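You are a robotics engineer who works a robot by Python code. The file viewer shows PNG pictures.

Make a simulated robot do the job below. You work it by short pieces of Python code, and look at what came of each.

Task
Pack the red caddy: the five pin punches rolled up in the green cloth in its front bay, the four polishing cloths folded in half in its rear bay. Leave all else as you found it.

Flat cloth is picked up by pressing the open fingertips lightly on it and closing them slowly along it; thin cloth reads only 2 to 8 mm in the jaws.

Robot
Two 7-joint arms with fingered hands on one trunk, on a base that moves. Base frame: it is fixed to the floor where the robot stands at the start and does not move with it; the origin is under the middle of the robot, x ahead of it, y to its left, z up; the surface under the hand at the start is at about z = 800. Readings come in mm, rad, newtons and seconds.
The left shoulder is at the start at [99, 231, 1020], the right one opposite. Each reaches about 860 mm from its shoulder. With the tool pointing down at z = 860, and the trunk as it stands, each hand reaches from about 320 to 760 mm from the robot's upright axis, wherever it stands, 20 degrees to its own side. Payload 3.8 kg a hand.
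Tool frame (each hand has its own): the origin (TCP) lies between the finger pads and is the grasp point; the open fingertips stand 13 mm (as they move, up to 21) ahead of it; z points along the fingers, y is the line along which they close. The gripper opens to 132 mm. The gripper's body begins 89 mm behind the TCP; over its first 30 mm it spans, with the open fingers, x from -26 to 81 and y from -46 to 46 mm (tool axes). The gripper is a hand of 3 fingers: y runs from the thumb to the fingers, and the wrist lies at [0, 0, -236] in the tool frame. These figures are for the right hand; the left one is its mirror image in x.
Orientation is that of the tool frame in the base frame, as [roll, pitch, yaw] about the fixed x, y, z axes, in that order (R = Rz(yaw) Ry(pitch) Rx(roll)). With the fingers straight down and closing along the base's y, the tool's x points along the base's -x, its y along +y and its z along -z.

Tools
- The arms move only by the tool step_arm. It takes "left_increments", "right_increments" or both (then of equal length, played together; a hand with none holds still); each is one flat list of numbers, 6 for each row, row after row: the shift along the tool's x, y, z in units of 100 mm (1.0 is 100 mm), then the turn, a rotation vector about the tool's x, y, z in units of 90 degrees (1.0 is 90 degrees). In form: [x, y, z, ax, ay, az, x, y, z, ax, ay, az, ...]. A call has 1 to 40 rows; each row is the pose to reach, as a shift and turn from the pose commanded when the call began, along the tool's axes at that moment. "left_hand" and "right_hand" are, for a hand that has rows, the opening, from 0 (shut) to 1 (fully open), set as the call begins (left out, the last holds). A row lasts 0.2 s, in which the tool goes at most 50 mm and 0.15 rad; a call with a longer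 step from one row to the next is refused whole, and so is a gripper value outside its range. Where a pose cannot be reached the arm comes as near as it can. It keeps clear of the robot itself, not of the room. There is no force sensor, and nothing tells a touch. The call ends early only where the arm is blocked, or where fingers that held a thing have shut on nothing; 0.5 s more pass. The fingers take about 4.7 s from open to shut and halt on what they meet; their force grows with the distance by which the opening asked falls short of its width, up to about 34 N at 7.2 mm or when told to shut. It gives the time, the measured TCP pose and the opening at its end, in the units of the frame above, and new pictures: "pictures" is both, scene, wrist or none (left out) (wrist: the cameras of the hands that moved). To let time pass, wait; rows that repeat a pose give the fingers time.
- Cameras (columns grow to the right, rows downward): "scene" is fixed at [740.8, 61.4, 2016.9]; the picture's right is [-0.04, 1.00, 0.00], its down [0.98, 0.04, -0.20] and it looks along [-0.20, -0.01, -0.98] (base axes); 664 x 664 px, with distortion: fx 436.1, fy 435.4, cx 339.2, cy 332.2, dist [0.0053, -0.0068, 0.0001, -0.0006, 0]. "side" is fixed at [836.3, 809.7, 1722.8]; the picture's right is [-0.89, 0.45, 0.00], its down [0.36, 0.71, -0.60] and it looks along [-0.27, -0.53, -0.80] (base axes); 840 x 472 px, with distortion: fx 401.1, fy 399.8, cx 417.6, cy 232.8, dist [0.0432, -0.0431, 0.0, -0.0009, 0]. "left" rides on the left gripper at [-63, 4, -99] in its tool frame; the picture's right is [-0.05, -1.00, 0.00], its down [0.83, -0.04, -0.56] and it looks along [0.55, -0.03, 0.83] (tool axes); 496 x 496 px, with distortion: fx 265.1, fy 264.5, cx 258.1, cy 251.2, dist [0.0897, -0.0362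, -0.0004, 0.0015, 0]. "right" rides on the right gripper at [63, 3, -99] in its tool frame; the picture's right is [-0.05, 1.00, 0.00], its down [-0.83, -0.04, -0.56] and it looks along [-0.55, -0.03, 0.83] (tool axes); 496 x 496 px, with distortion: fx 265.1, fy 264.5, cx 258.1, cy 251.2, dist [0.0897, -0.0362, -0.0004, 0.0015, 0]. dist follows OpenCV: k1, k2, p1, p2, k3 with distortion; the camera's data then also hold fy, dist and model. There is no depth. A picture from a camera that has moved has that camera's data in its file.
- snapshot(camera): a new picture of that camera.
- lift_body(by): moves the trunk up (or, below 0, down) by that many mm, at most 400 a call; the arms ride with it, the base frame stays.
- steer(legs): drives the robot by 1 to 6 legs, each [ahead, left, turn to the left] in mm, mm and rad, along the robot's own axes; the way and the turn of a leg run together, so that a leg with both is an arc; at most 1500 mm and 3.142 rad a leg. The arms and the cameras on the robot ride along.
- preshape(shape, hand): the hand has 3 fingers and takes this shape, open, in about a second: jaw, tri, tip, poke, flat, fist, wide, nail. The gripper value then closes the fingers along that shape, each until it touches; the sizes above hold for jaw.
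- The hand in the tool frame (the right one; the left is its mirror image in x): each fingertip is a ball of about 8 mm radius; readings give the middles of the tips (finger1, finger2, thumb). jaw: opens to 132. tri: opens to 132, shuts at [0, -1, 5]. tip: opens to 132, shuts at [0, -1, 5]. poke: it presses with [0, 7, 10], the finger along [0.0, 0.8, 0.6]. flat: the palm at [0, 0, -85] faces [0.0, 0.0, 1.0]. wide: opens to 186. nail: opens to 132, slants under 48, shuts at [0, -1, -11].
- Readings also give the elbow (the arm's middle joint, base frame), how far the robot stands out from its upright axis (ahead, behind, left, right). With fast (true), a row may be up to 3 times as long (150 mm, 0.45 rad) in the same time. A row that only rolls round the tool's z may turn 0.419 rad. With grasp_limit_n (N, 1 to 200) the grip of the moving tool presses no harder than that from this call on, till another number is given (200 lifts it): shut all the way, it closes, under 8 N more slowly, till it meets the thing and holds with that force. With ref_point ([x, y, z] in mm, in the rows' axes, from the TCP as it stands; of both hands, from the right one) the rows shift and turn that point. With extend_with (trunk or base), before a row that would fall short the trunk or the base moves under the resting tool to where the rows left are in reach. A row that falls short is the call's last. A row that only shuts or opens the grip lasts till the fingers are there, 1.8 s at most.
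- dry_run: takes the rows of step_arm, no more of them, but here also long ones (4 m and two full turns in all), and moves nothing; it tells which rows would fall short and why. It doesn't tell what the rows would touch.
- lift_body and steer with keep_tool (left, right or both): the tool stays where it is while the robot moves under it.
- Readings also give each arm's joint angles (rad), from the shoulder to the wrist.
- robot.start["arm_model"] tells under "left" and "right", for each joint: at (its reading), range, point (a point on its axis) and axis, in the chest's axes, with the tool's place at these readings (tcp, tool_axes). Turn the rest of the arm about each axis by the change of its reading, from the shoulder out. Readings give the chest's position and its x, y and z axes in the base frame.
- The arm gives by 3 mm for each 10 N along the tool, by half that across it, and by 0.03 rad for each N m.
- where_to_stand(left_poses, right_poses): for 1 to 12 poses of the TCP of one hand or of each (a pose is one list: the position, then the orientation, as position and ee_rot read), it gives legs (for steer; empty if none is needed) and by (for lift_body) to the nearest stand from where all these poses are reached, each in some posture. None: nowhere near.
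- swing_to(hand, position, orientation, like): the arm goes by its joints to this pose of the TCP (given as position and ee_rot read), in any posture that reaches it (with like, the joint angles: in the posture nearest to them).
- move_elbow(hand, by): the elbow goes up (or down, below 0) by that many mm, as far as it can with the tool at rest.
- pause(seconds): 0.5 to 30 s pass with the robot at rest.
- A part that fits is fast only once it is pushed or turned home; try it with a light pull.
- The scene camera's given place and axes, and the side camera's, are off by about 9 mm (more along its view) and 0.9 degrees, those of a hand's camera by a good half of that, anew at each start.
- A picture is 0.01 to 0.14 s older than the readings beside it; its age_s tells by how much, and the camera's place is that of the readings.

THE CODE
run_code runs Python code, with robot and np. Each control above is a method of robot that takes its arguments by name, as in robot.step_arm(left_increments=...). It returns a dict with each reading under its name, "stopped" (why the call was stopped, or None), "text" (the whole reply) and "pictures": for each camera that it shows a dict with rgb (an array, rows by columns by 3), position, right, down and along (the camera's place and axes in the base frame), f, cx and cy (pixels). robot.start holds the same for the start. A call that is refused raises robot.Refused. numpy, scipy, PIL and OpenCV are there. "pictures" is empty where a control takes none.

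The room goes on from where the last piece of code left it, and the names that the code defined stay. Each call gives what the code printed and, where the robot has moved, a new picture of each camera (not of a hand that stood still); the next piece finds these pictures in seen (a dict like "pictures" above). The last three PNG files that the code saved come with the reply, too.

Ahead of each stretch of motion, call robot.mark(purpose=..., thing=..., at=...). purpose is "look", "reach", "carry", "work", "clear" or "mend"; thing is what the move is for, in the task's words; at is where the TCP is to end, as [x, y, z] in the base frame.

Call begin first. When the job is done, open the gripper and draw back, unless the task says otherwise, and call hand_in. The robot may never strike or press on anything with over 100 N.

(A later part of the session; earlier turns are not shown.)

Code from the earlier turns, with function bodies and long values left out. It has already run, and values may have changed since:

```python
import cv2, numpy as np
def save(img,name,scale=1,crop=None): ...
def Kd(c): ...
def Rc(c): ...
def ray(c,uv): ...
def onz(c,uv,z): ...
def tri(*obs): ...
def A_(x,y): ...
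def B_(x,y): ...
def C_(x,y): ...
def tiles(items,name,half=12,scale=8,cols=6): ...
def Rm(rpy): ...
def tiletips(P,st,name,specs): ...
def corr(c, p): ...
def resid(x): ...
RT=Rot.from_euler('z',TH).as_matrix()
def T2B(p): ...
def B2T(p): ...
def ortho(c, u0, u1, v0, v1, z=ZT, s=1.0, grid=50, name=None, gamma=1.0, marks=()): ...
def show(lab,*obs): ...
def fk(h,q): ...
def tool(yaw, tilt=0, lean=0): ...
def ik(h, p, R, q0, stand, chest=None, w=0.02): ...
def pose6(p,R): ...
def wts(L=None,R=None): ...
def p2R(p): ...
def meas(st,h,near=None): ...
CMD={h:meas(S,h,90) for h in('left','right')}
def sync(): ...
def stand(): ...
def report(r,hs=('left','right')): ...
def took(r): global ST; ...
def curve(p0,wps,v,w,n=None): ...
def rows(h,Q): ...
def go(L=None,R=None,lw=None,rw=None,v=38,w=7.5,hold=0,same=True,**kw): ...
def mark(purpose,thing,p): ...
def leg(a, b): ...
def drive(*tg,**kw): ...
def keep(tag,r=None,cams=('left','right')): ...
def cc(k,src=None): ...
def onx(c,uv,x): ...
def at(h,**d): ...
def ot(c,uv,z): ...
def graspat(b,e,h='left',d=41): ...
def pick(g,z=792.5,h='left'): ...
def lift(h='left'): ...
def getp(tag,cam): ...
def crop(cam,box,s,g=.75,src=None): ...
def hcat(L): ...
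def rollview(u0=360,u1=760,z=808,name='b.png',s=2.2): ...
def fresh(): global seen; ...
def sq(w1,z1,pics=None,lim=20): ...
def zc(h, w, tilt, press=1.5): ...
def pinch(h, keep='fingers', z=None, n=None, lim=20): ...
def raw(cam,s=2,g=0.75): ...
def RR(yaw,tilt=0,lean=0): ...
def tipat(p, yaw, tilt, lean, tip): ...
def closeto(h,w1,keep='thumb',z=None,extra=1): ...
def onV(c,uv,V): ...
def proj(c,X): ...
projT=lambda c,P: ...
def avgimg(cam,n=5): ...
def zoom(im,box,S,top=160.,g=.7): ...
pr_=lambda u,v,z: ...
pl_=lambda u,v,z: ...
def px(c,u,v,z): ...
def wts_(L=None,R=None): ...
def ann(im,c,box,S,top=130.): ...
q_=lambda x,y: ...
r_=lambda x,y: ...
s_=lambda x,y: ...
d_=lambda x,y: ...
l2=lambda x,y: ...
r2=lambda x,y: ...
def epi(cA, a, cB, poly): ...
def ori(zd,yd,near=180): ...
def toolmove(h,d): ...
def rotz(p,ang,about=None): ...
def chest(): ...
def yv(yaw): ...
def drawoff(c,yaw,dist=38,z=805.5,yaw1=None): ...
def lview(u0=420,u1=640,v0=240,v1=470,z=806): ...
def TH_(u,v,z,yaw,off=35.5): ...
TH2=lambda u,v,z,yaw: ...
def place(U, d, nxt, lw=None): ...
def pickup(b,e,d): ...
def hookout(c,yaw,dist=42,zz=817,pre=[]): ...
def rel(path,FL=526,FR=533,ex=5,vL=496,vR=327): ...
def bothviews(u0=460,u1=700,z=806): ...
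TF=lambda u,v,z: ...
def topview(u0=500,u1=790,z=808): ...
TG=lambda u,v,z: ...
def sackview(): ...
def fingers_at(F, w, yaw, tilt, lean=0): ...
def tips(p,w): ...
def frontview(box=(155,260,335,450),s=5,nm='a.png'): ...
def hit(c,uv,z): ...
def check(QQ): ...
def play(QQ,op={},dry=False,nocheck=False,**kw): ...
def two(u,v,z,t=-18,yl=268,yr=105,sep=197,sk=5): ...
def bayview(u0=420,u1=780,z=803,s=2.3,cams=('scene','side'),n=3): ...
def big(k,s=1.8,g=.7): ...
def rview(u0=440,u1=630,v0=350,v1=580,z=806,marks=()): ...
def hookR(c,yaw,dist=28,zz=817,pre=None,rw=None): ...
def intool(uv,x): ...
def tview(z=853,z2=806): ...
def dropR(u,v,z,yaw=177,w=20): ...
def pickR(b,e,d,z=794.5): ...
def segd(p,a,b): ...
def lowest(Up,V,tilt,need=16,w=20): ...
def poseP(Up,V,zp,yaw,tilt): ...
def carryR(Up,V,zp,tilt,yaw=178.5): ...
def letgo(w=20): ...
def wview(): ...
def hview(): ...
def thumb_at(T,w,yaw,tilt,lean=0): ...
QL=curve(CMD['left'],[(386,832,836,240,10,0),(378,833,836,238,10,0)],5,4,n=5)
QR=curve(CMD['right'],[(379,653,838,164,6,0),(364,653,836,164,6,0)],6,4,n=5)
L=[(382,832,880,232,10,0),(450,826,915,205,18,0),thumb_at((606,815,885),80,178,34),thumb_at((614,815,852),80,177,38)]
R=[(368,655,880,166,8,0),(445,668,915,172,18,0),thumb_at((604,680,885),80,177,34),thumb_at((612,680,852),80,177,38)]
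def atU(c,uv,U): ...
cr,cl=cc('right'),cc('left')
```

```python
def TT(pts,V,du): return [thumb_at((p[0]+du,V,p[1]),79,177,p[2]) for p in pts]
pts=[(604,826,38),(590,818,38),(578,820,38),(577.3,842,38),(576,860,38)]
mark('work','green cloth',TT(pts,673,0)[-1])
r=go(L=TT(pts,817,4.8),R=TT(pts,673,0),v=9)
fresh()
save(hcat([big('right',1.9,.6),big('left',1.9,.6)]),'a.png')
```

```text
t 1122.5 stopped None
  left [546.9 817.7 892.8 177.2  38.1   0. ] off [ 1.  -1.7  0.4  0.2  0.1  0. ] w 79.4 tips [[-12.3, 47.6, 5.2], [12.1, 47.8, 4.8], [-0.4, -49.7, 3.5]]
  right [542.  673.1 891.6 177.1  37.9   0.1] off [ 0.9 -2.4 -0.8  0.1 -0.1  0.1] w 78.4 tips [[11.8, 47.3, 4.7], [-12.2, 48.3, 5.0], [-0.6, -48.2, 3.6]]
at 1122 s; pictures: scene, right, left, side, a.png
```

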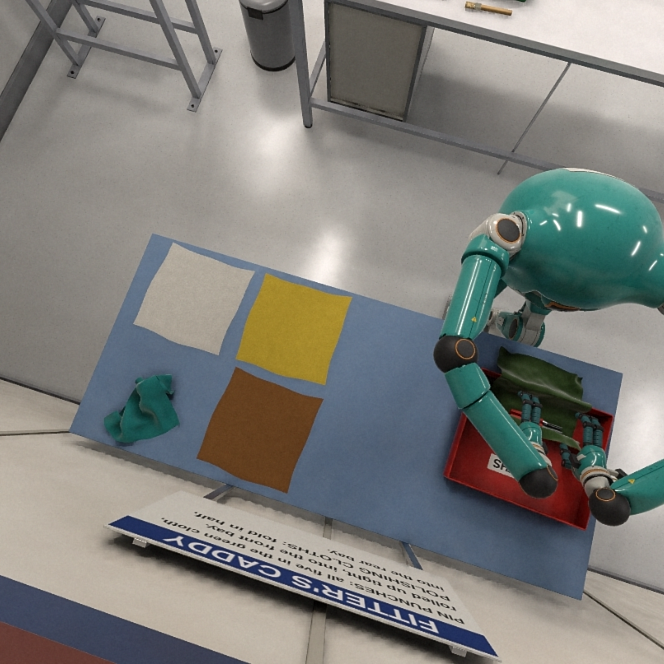

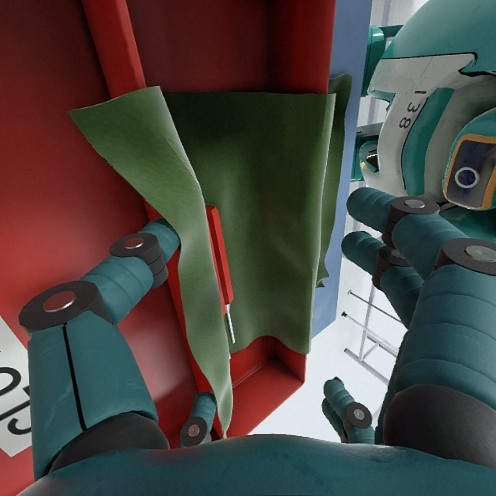

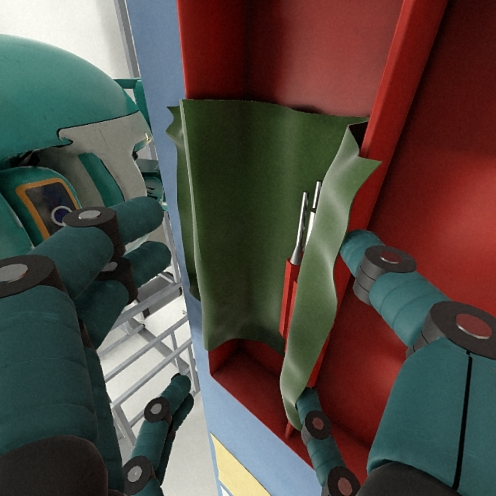

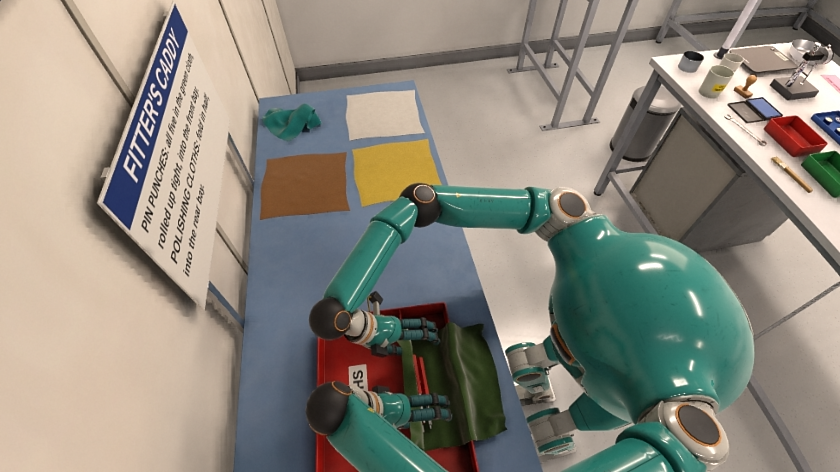

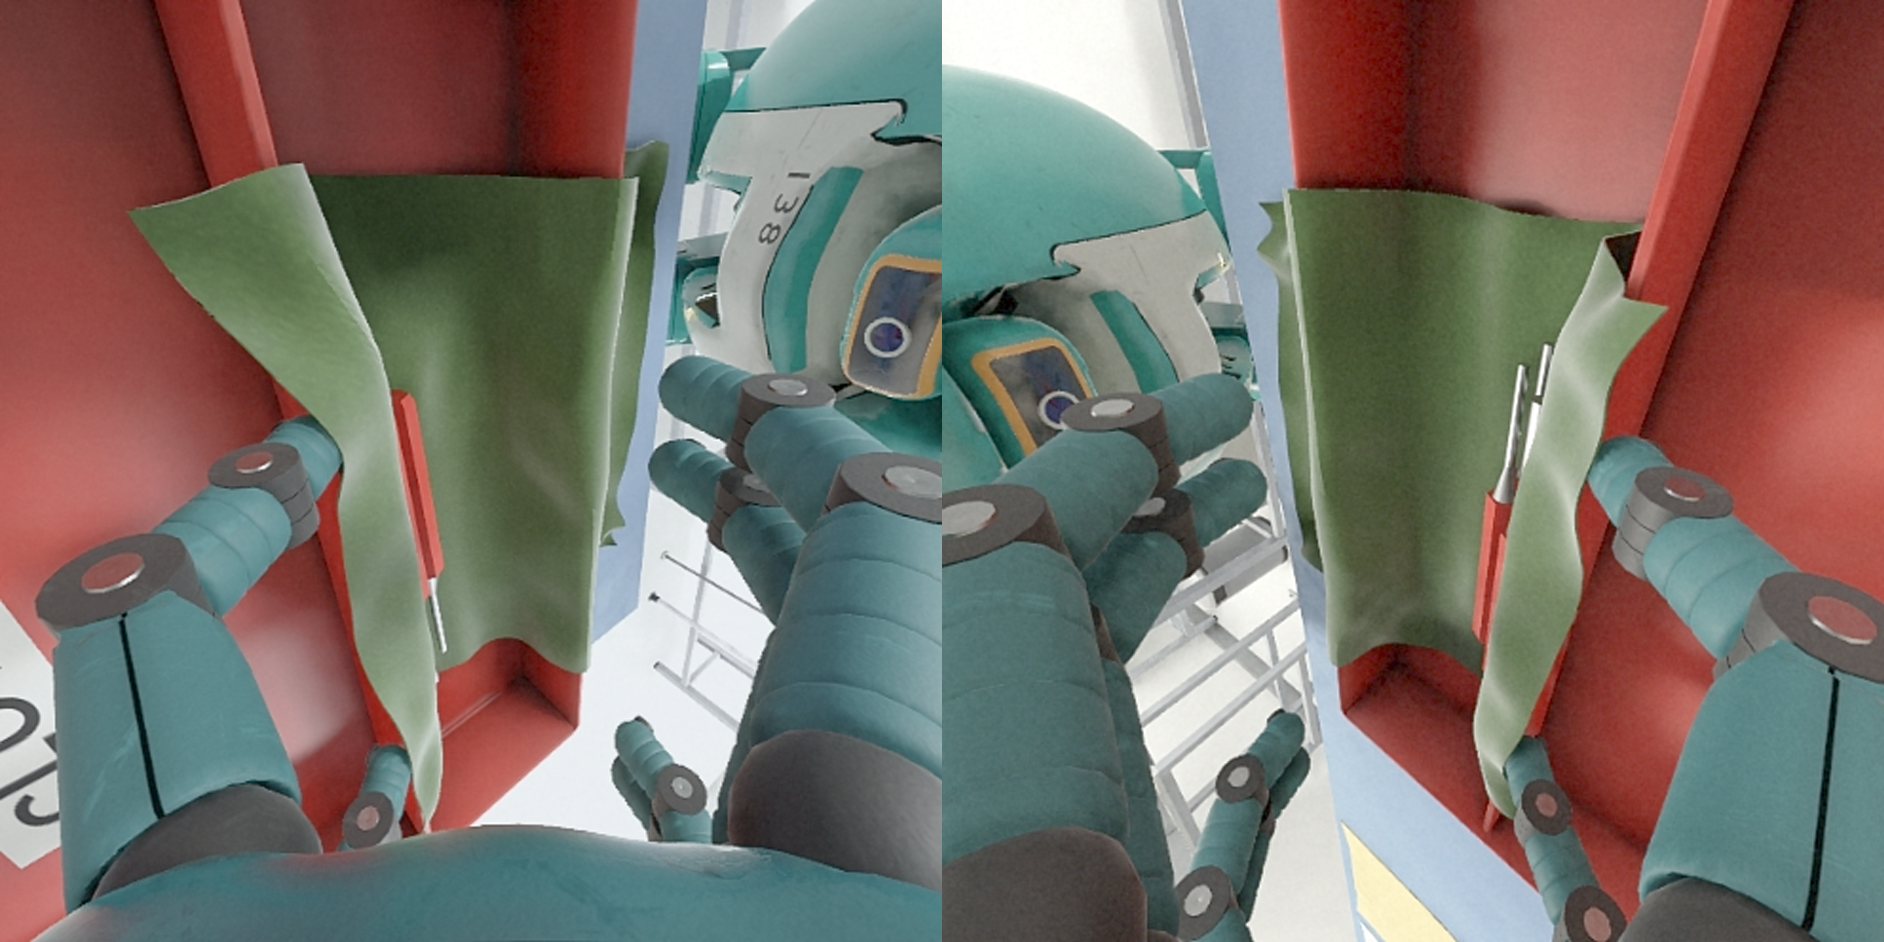

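```python
pts=[(570,864,38),(556,864,36),(540,857,32),(526,847,27),(517,838,24)]
mark('work','green cloth',TT(pts,673,0)[-1])
r=go(L=TT(pts,817,4.8),R=TT(pts,673,0),v=9)
wview()
```

```text
t 1124.9 stopped None
  left [481.  817.3 861.5 177.   24.2   0. ] off [ 0.9 -2.1  0.6 -0.   0.2  0. ] w 79.4 tips [[-12.3, 47.6, 5.2], [12.1, 47.8, 4.8], [-0.4, -49.7, 3.5]]
  right [476.7 674.  860.1 177.   24.    0.3] off [ 1.4 -1.5 -0.8  0.  -0.   0.3] w 78.4 tips [[11.8, 47.3, 4.7], [-12.2, 48.3, 5.0], [-0.6, -48.2, 3.6]]
at 1125 s; pictures: scene, right, left, side, a.png, b.png
```

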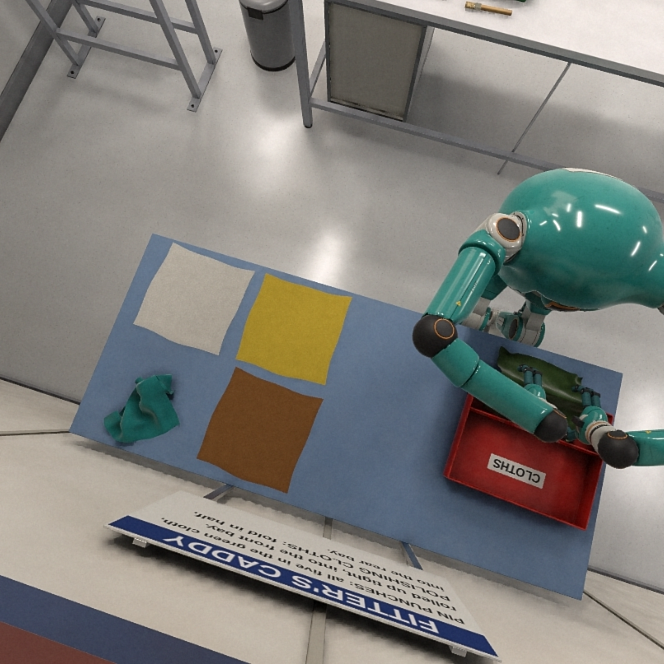

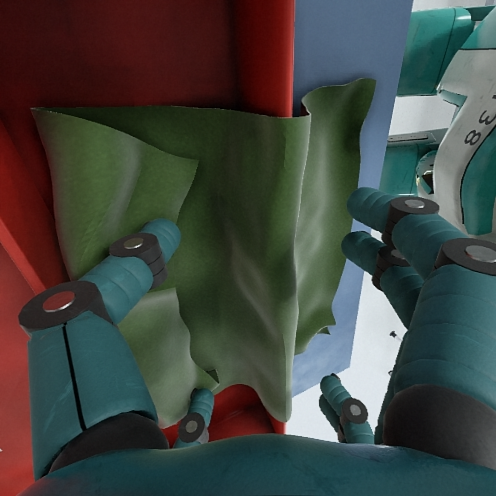

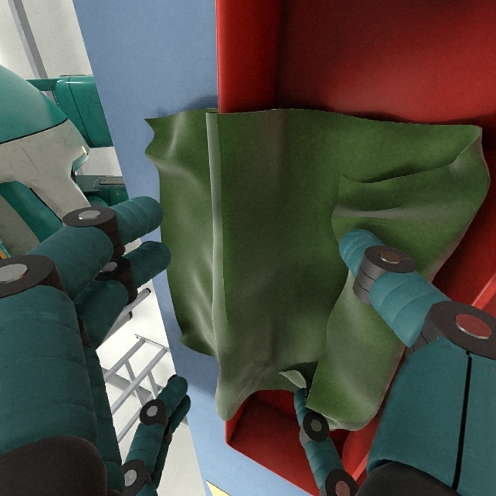

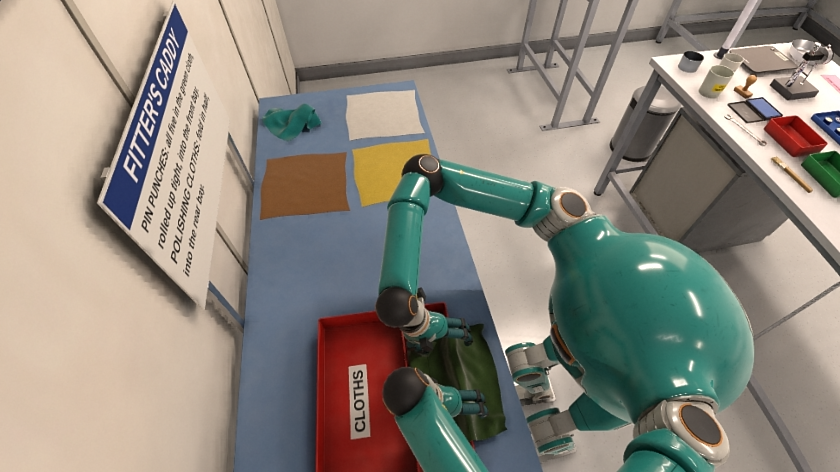

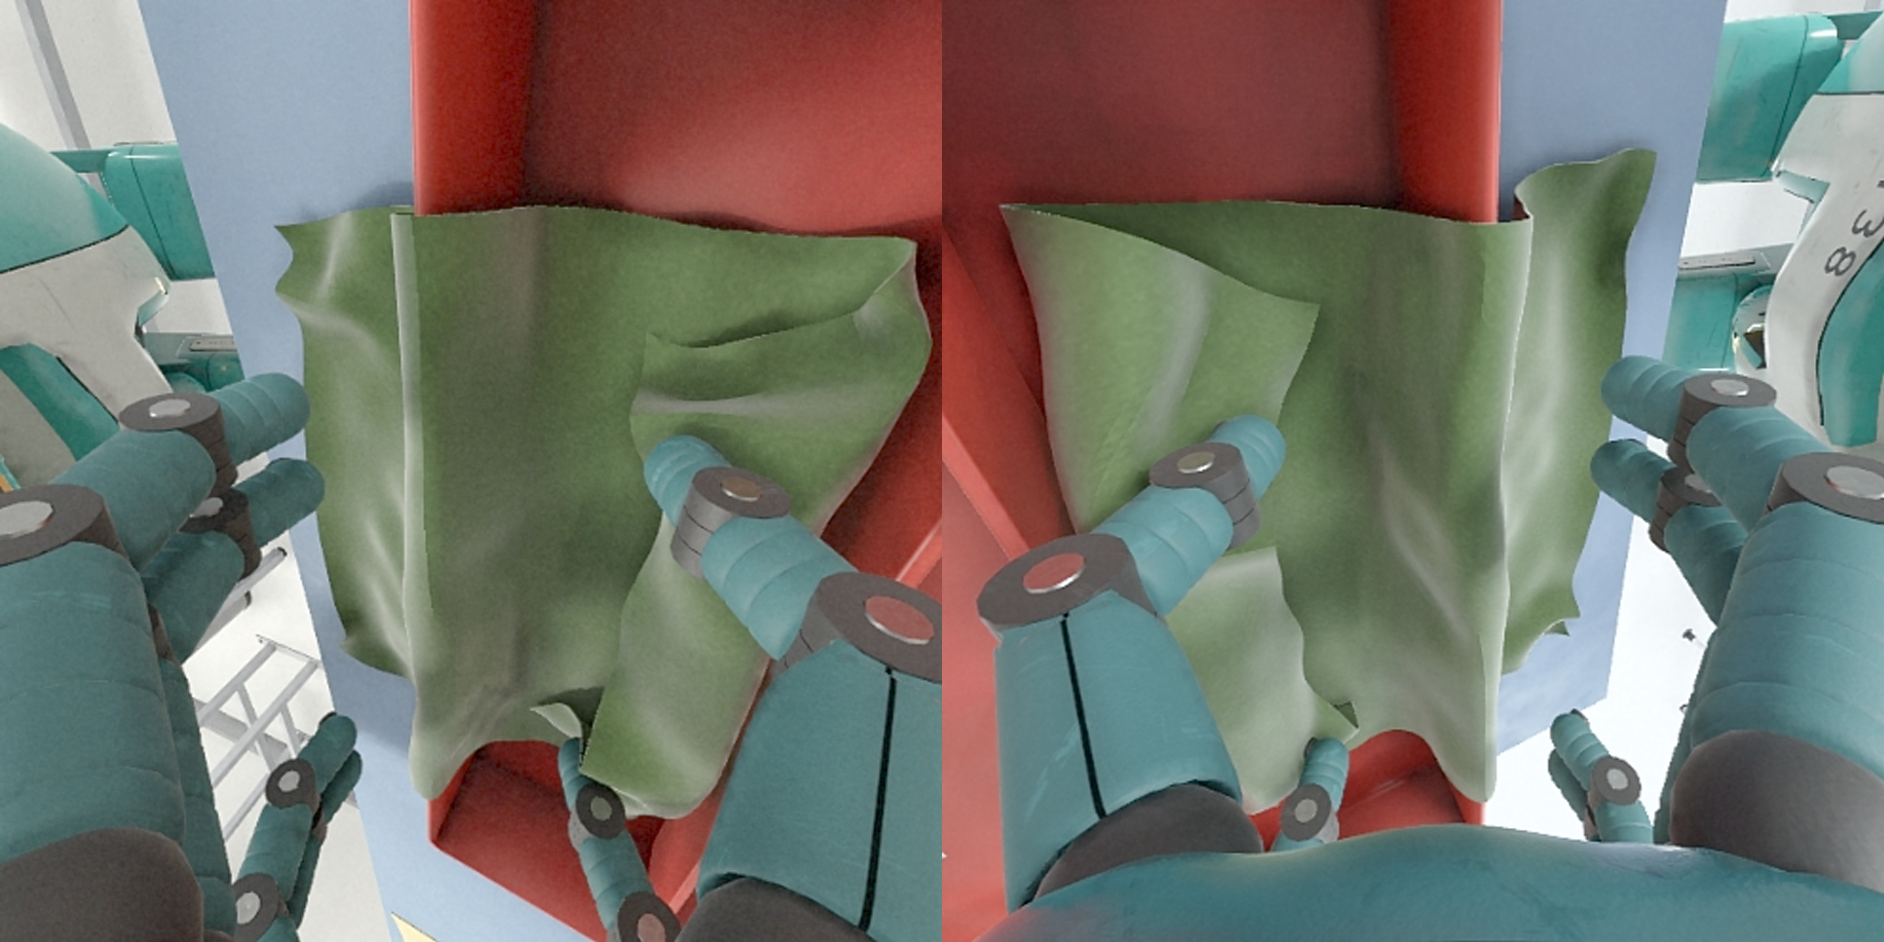

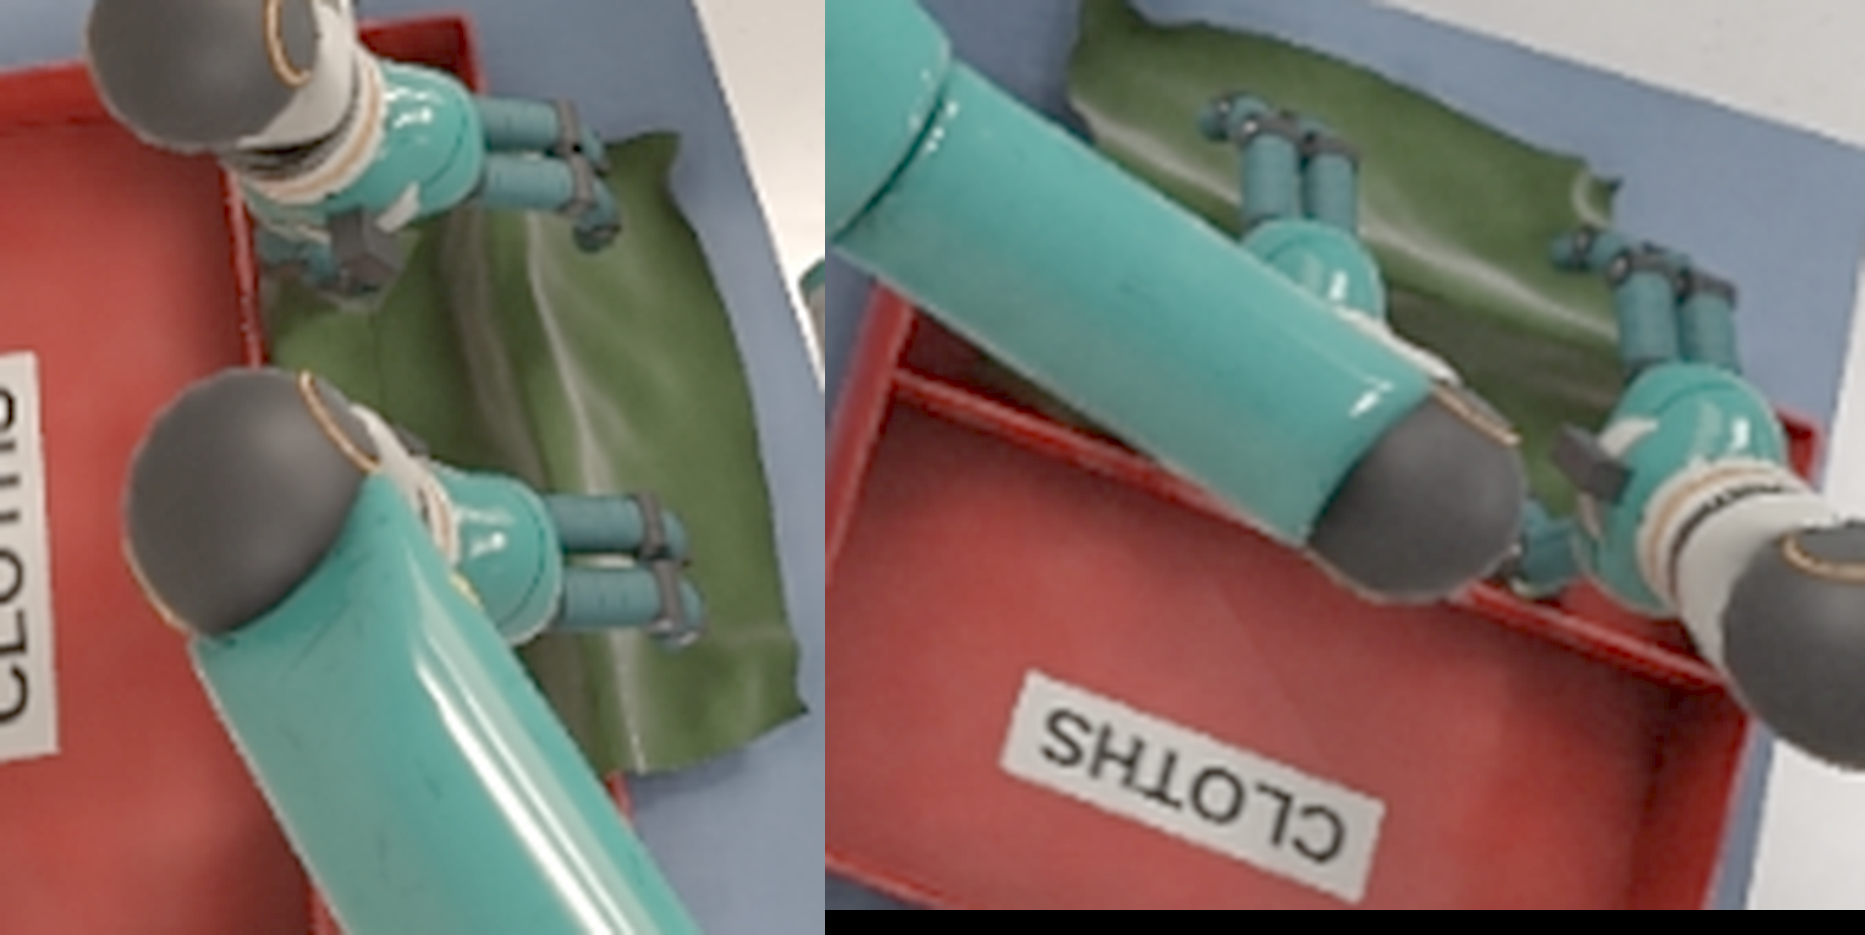

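```python
def pair(z,u0=440,u1=590,g=.55,s=3.4):
    out=[]
    for k in('right','left'):
        c=dict(cc(k)); c['rgb']=avgimg(k,3).astype(np.uint8); out.append(ortho(c,u0,u1,595,880,z=z,s=s,grid=10,gamma=g))
    return hcat(out)
save(np.vstack([pair(806),pair(825)]),'a.png')
for k in('right','left'): print(B2T(np.array(cc(k)['position'])).round())
```

```text
[515. 611. 958.]
[524. 882. 950.]
at 1125 s; pictures: a.png
```

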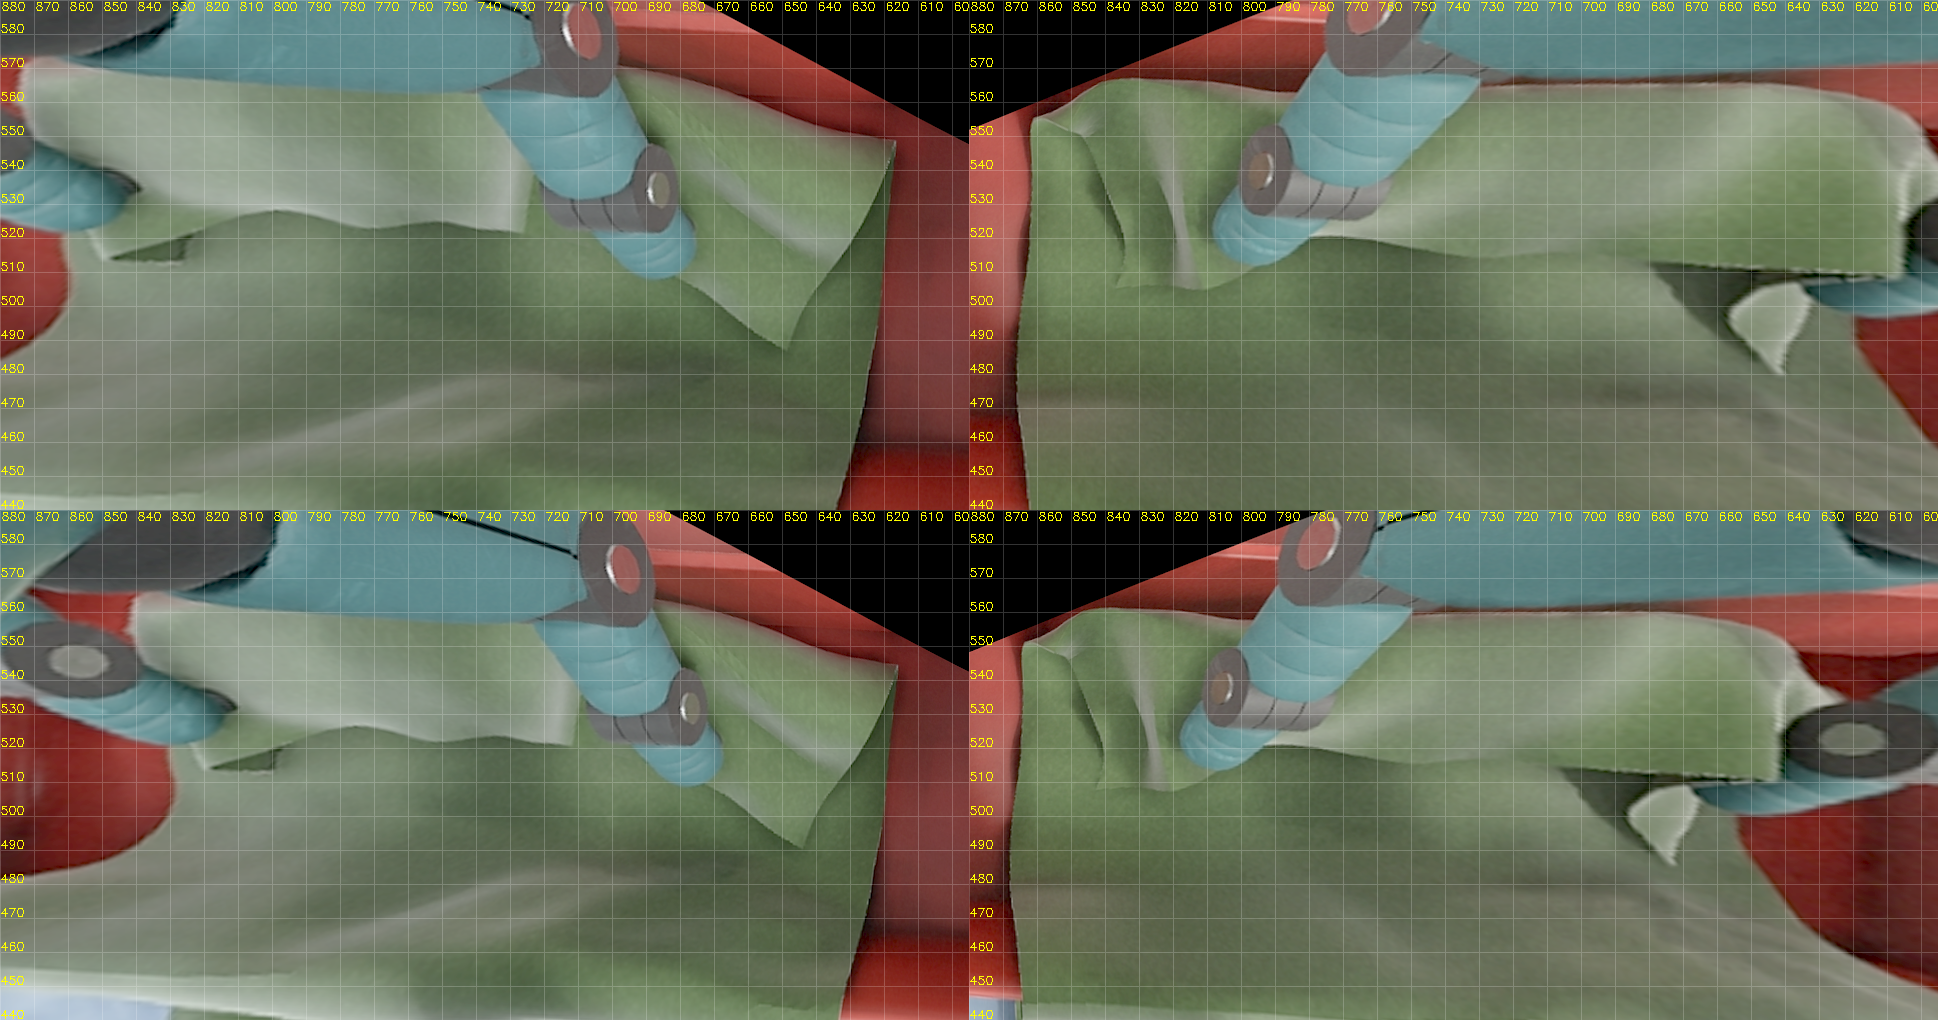

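```python
mark('work','green cloth',thumb_at((555,725,853),128,177,4))
R=[thumb_at((520,680,862),90,177,20),thumb_at((545,715,872),112,177,10),thumb_at((556,725,864),128,177,4),thumb_at((555,725,853),128,177,4)]
L=[thumb_at((524,822,866),79,177,22),(500,880,905,177,8,0),(515,905,900,177,0,-8)]
r=go(R=R,L=L,rw=128,v=10)
print(tips(meas(r,'right'),r['right_width']))
wview()
```

```text
t 1128.1 stopped None
  left [515.8 902.7 900.5 177.2   0.2  -8. ] off [ 0.8 -2.3  0.5  0.2  0.2 -0. ] w 79.4 tips [[-12.3, 47.6, 5.2], [12.1, 47.8, 4.8], [-0.4, -49.7, 3.5]]
  right [485.2 726.9 862.1 176.9   3.9  -0.1] off [ 1.6 -1.8  0.1 -0.1 -0.1 -0.1] w 128.7 tips [[12.1, 71.7, 4.9], [-11.6, 71.7, 4.5], [-0.4, -73.6, 3.8]]
(array([412.7753323 , 730.77604202, 861.99802439]), array([557.00678226, 723.07075416, 853.22263948]))
at 1129 s; pictures: scene, right, left, side, a.png, b.png
```

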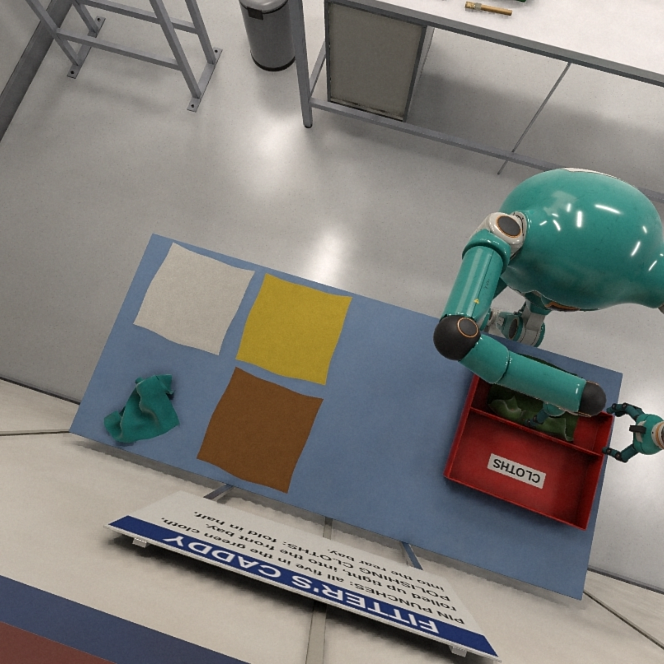

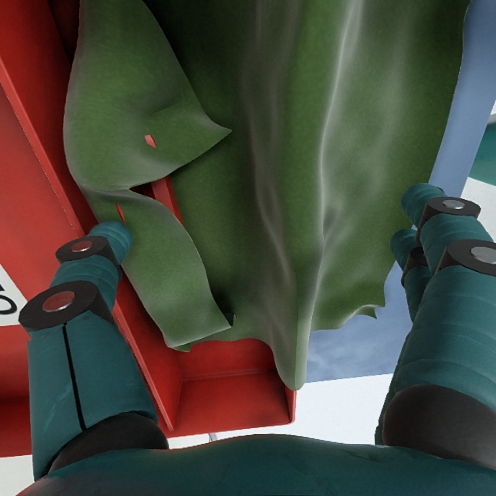

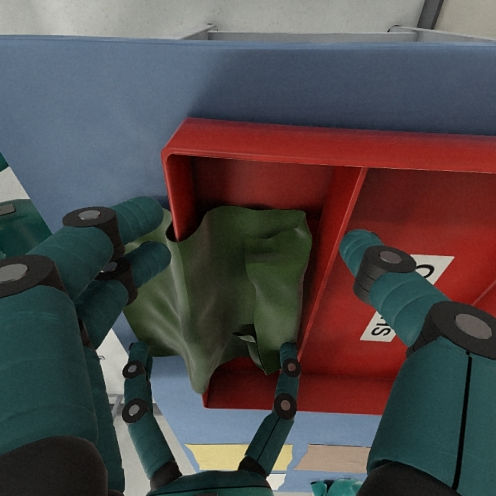

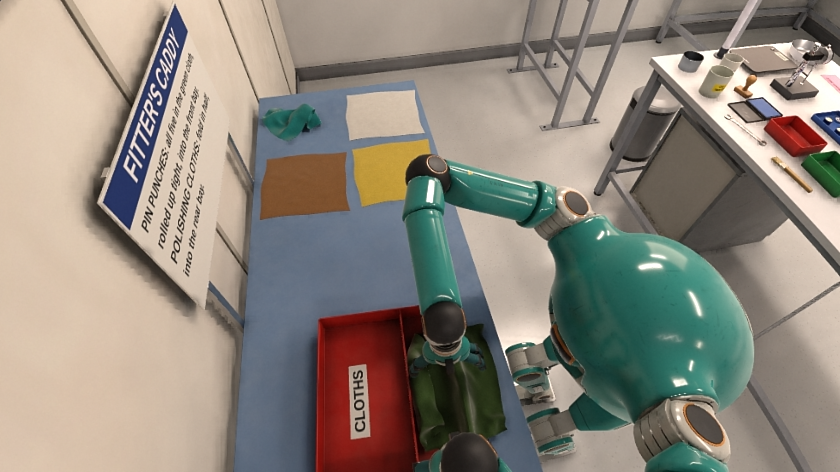

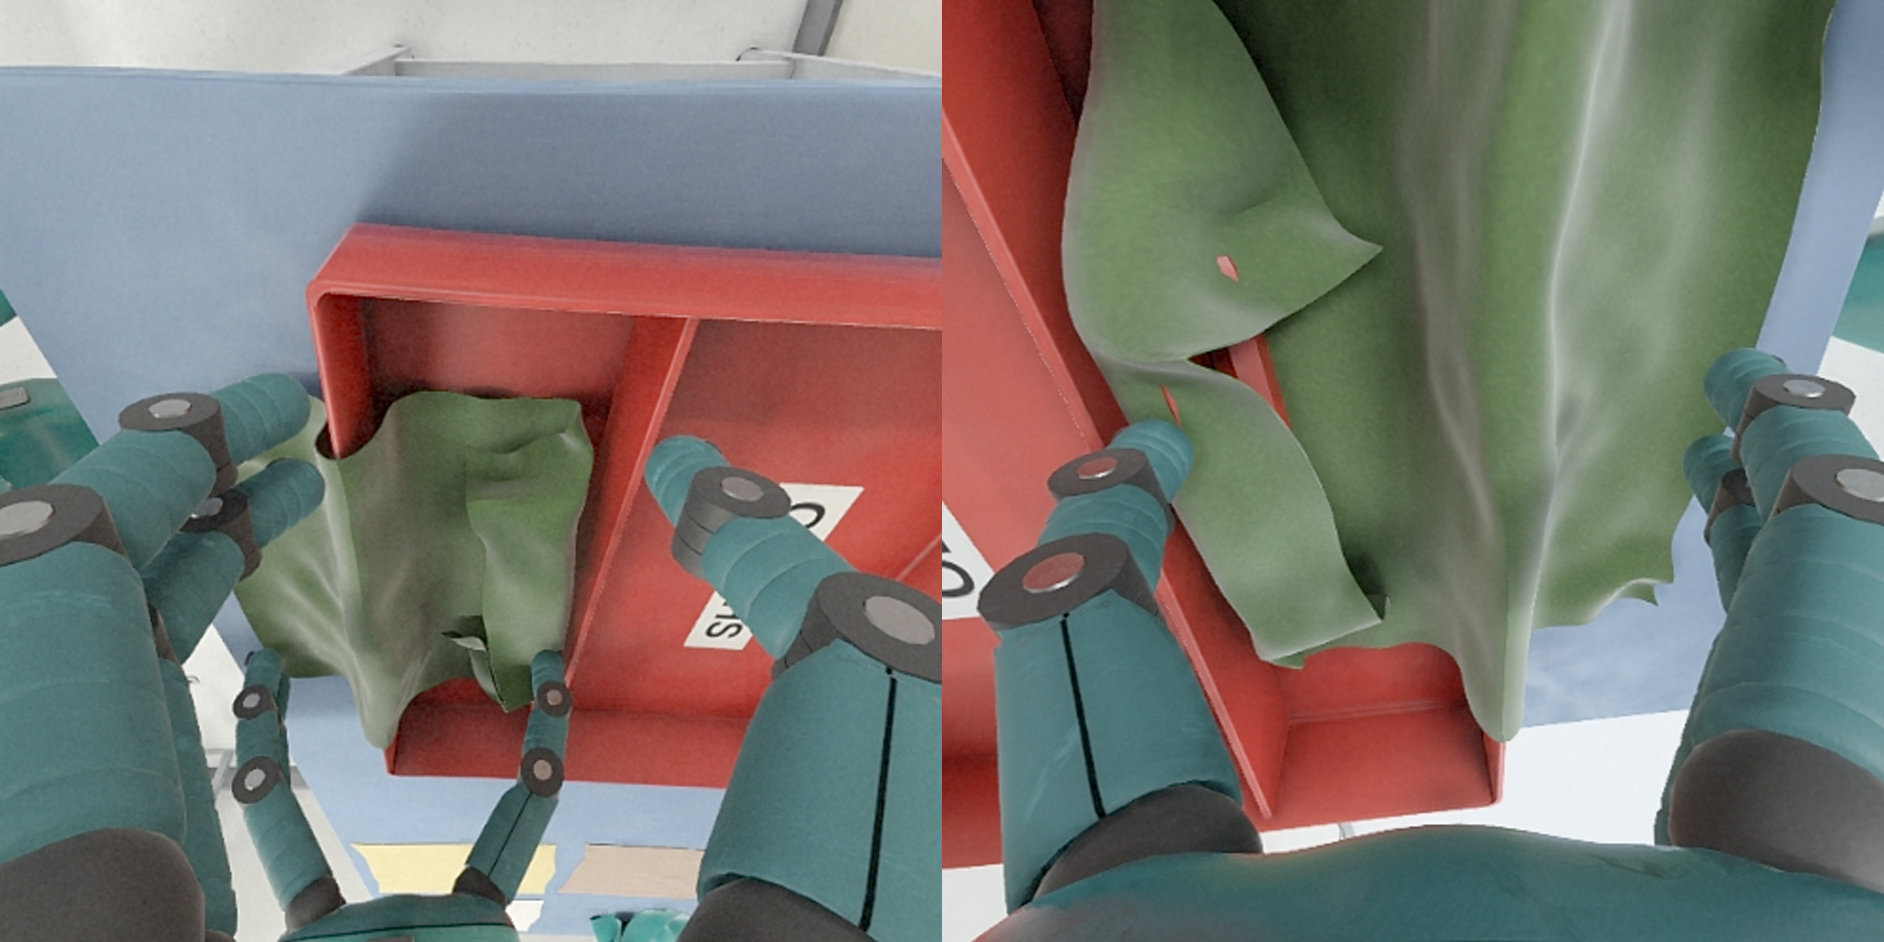

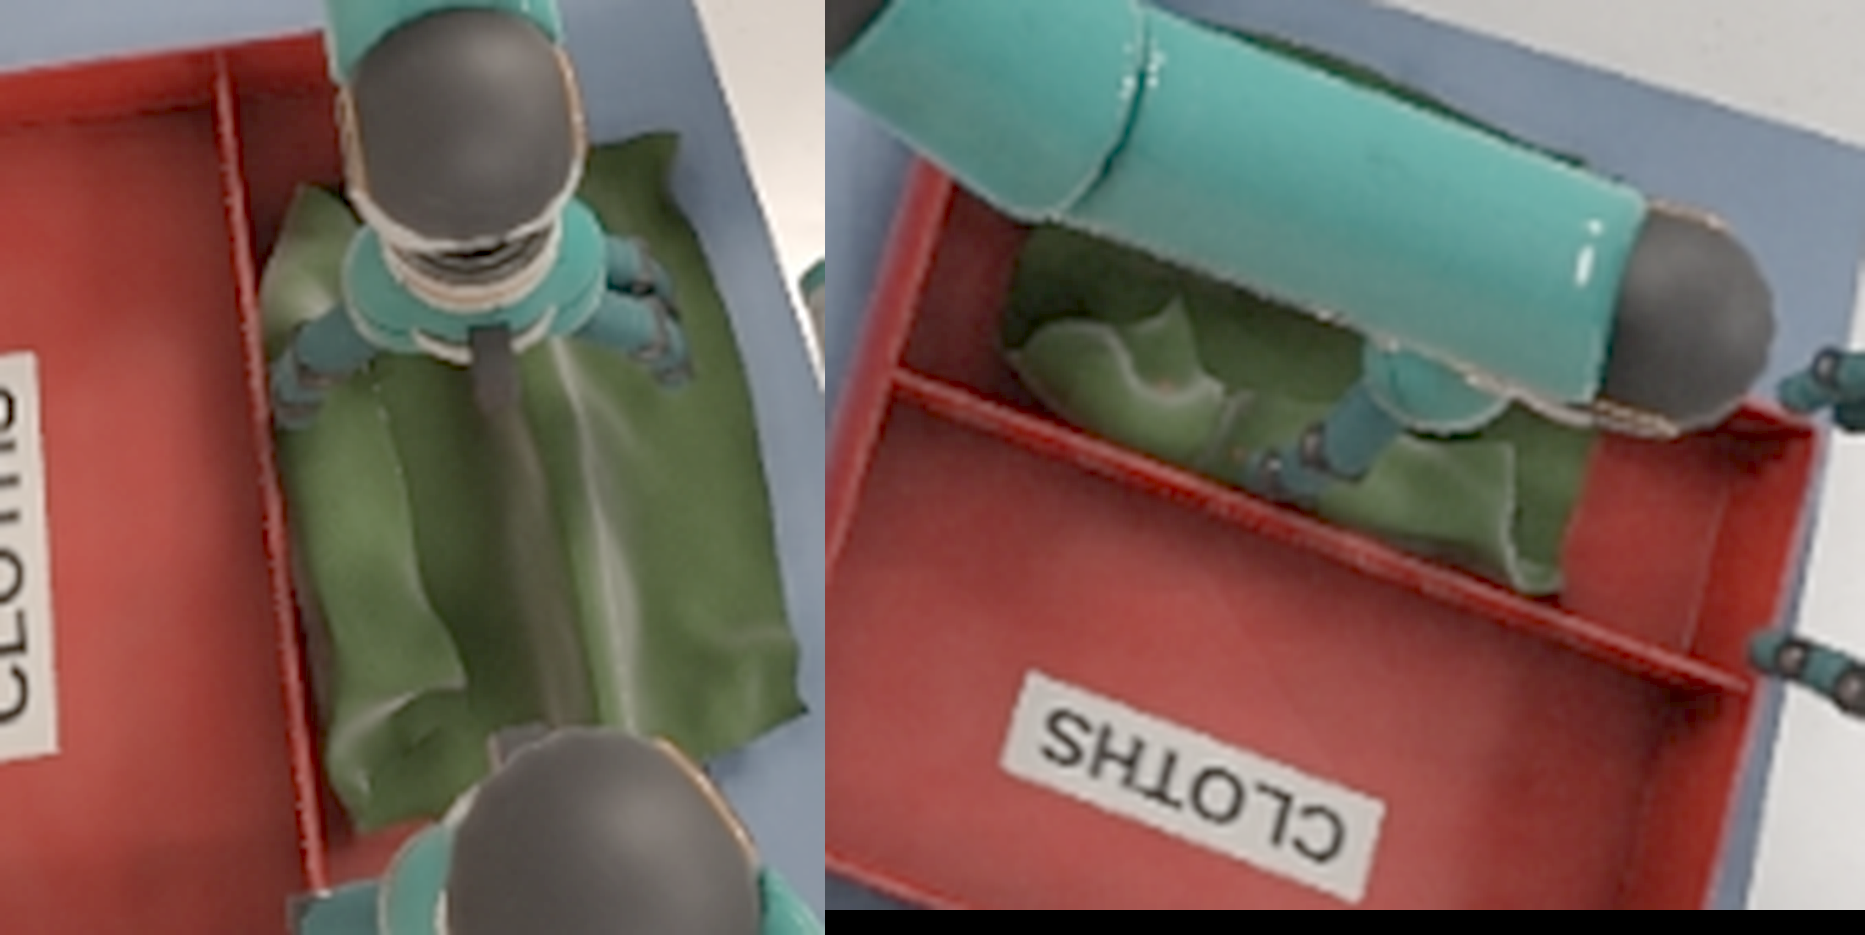

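```python
cr=cc('right'); sc=cc('scene')
for p1,p2 in[((121,213),(523.8,420)),((150,141),(512.3,409.2))]:
    X,res=tri((cr,p1),(sc,p2)); print(B2T(X).round(1),res,[ot(cr,p1,z) for z in(830,842)])
for uv in[(231,130),(131,188),(175,215),(205,270),(231,325),(170,200)]: print(uv,[ot(cr,uv,z)[:2] for z in(806,825,845)])
```

```text
[552.8 716.9 838.3] [0.2 0.2] [array([557.1, 720.1, 830. ]), array([550.9, 715.3, 842. ])]
[532.4 687.6 823.5] [0.1 0.1] [array([530.4, 686.7, 830. ]), array([526.5, 684.8, 842. ])]
(231, 130) [array([493.2, 689.6]), array([492.4, 686.7]), array([491.6, 683.6])]
(131, 188) [array([557.6, 714.8]), array([549.2, 708.9]), array([540.4, 702.7])]
(175, 215) [array([537.2, 735.2]), array([531.3, 726.9]), array([525. , 718.2])]
(205, 270) [array([527.8, 782. ]), array([523. , 768.2]), array([517.9, 753.7])]
(231, 325) [array([518.2, 844.5]), array([514.5, 823.3]), array([510.6, 801.1])]
(170, 200) [array([537.4, 724.8]), array([531.4, 717.8]), array([525.1, 710.4])]
at 1129 s; pictures: none, as the robot has not moved
```

```python
def TS(pts,V=726,tilt=4): return [thumb_at((p[0]-2,V+1.8,p[1]),128,177,tilt) for p in pts]
mark('work','green cloth',TS([(532,840)])[0])
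r=go(R=TS([(557,848),(548,845),(532,839.5)]),v=5)
print(tips(meas(r,'right'),r['right_width']))
wview()
```

```text
t 1130.7 stopped None
  right [459.7 730.3 847.9 176.9   4.1  -0.1] off [ 1.2 -1.3 -0.6 -0.1  0.1 -0.1] w 128.0 tips [[12.1, 71.7, 4.9], [-11.6, 71.7, 4.5], [-0.4, -73.6, 3.8]]
(array([387.67455724, 734.11845467, 848.06307416]), array([531.17194357, 726.44020132, 838.76014236]))
at 1131 s; pictures: scene, right, side, a.png, b.png
```

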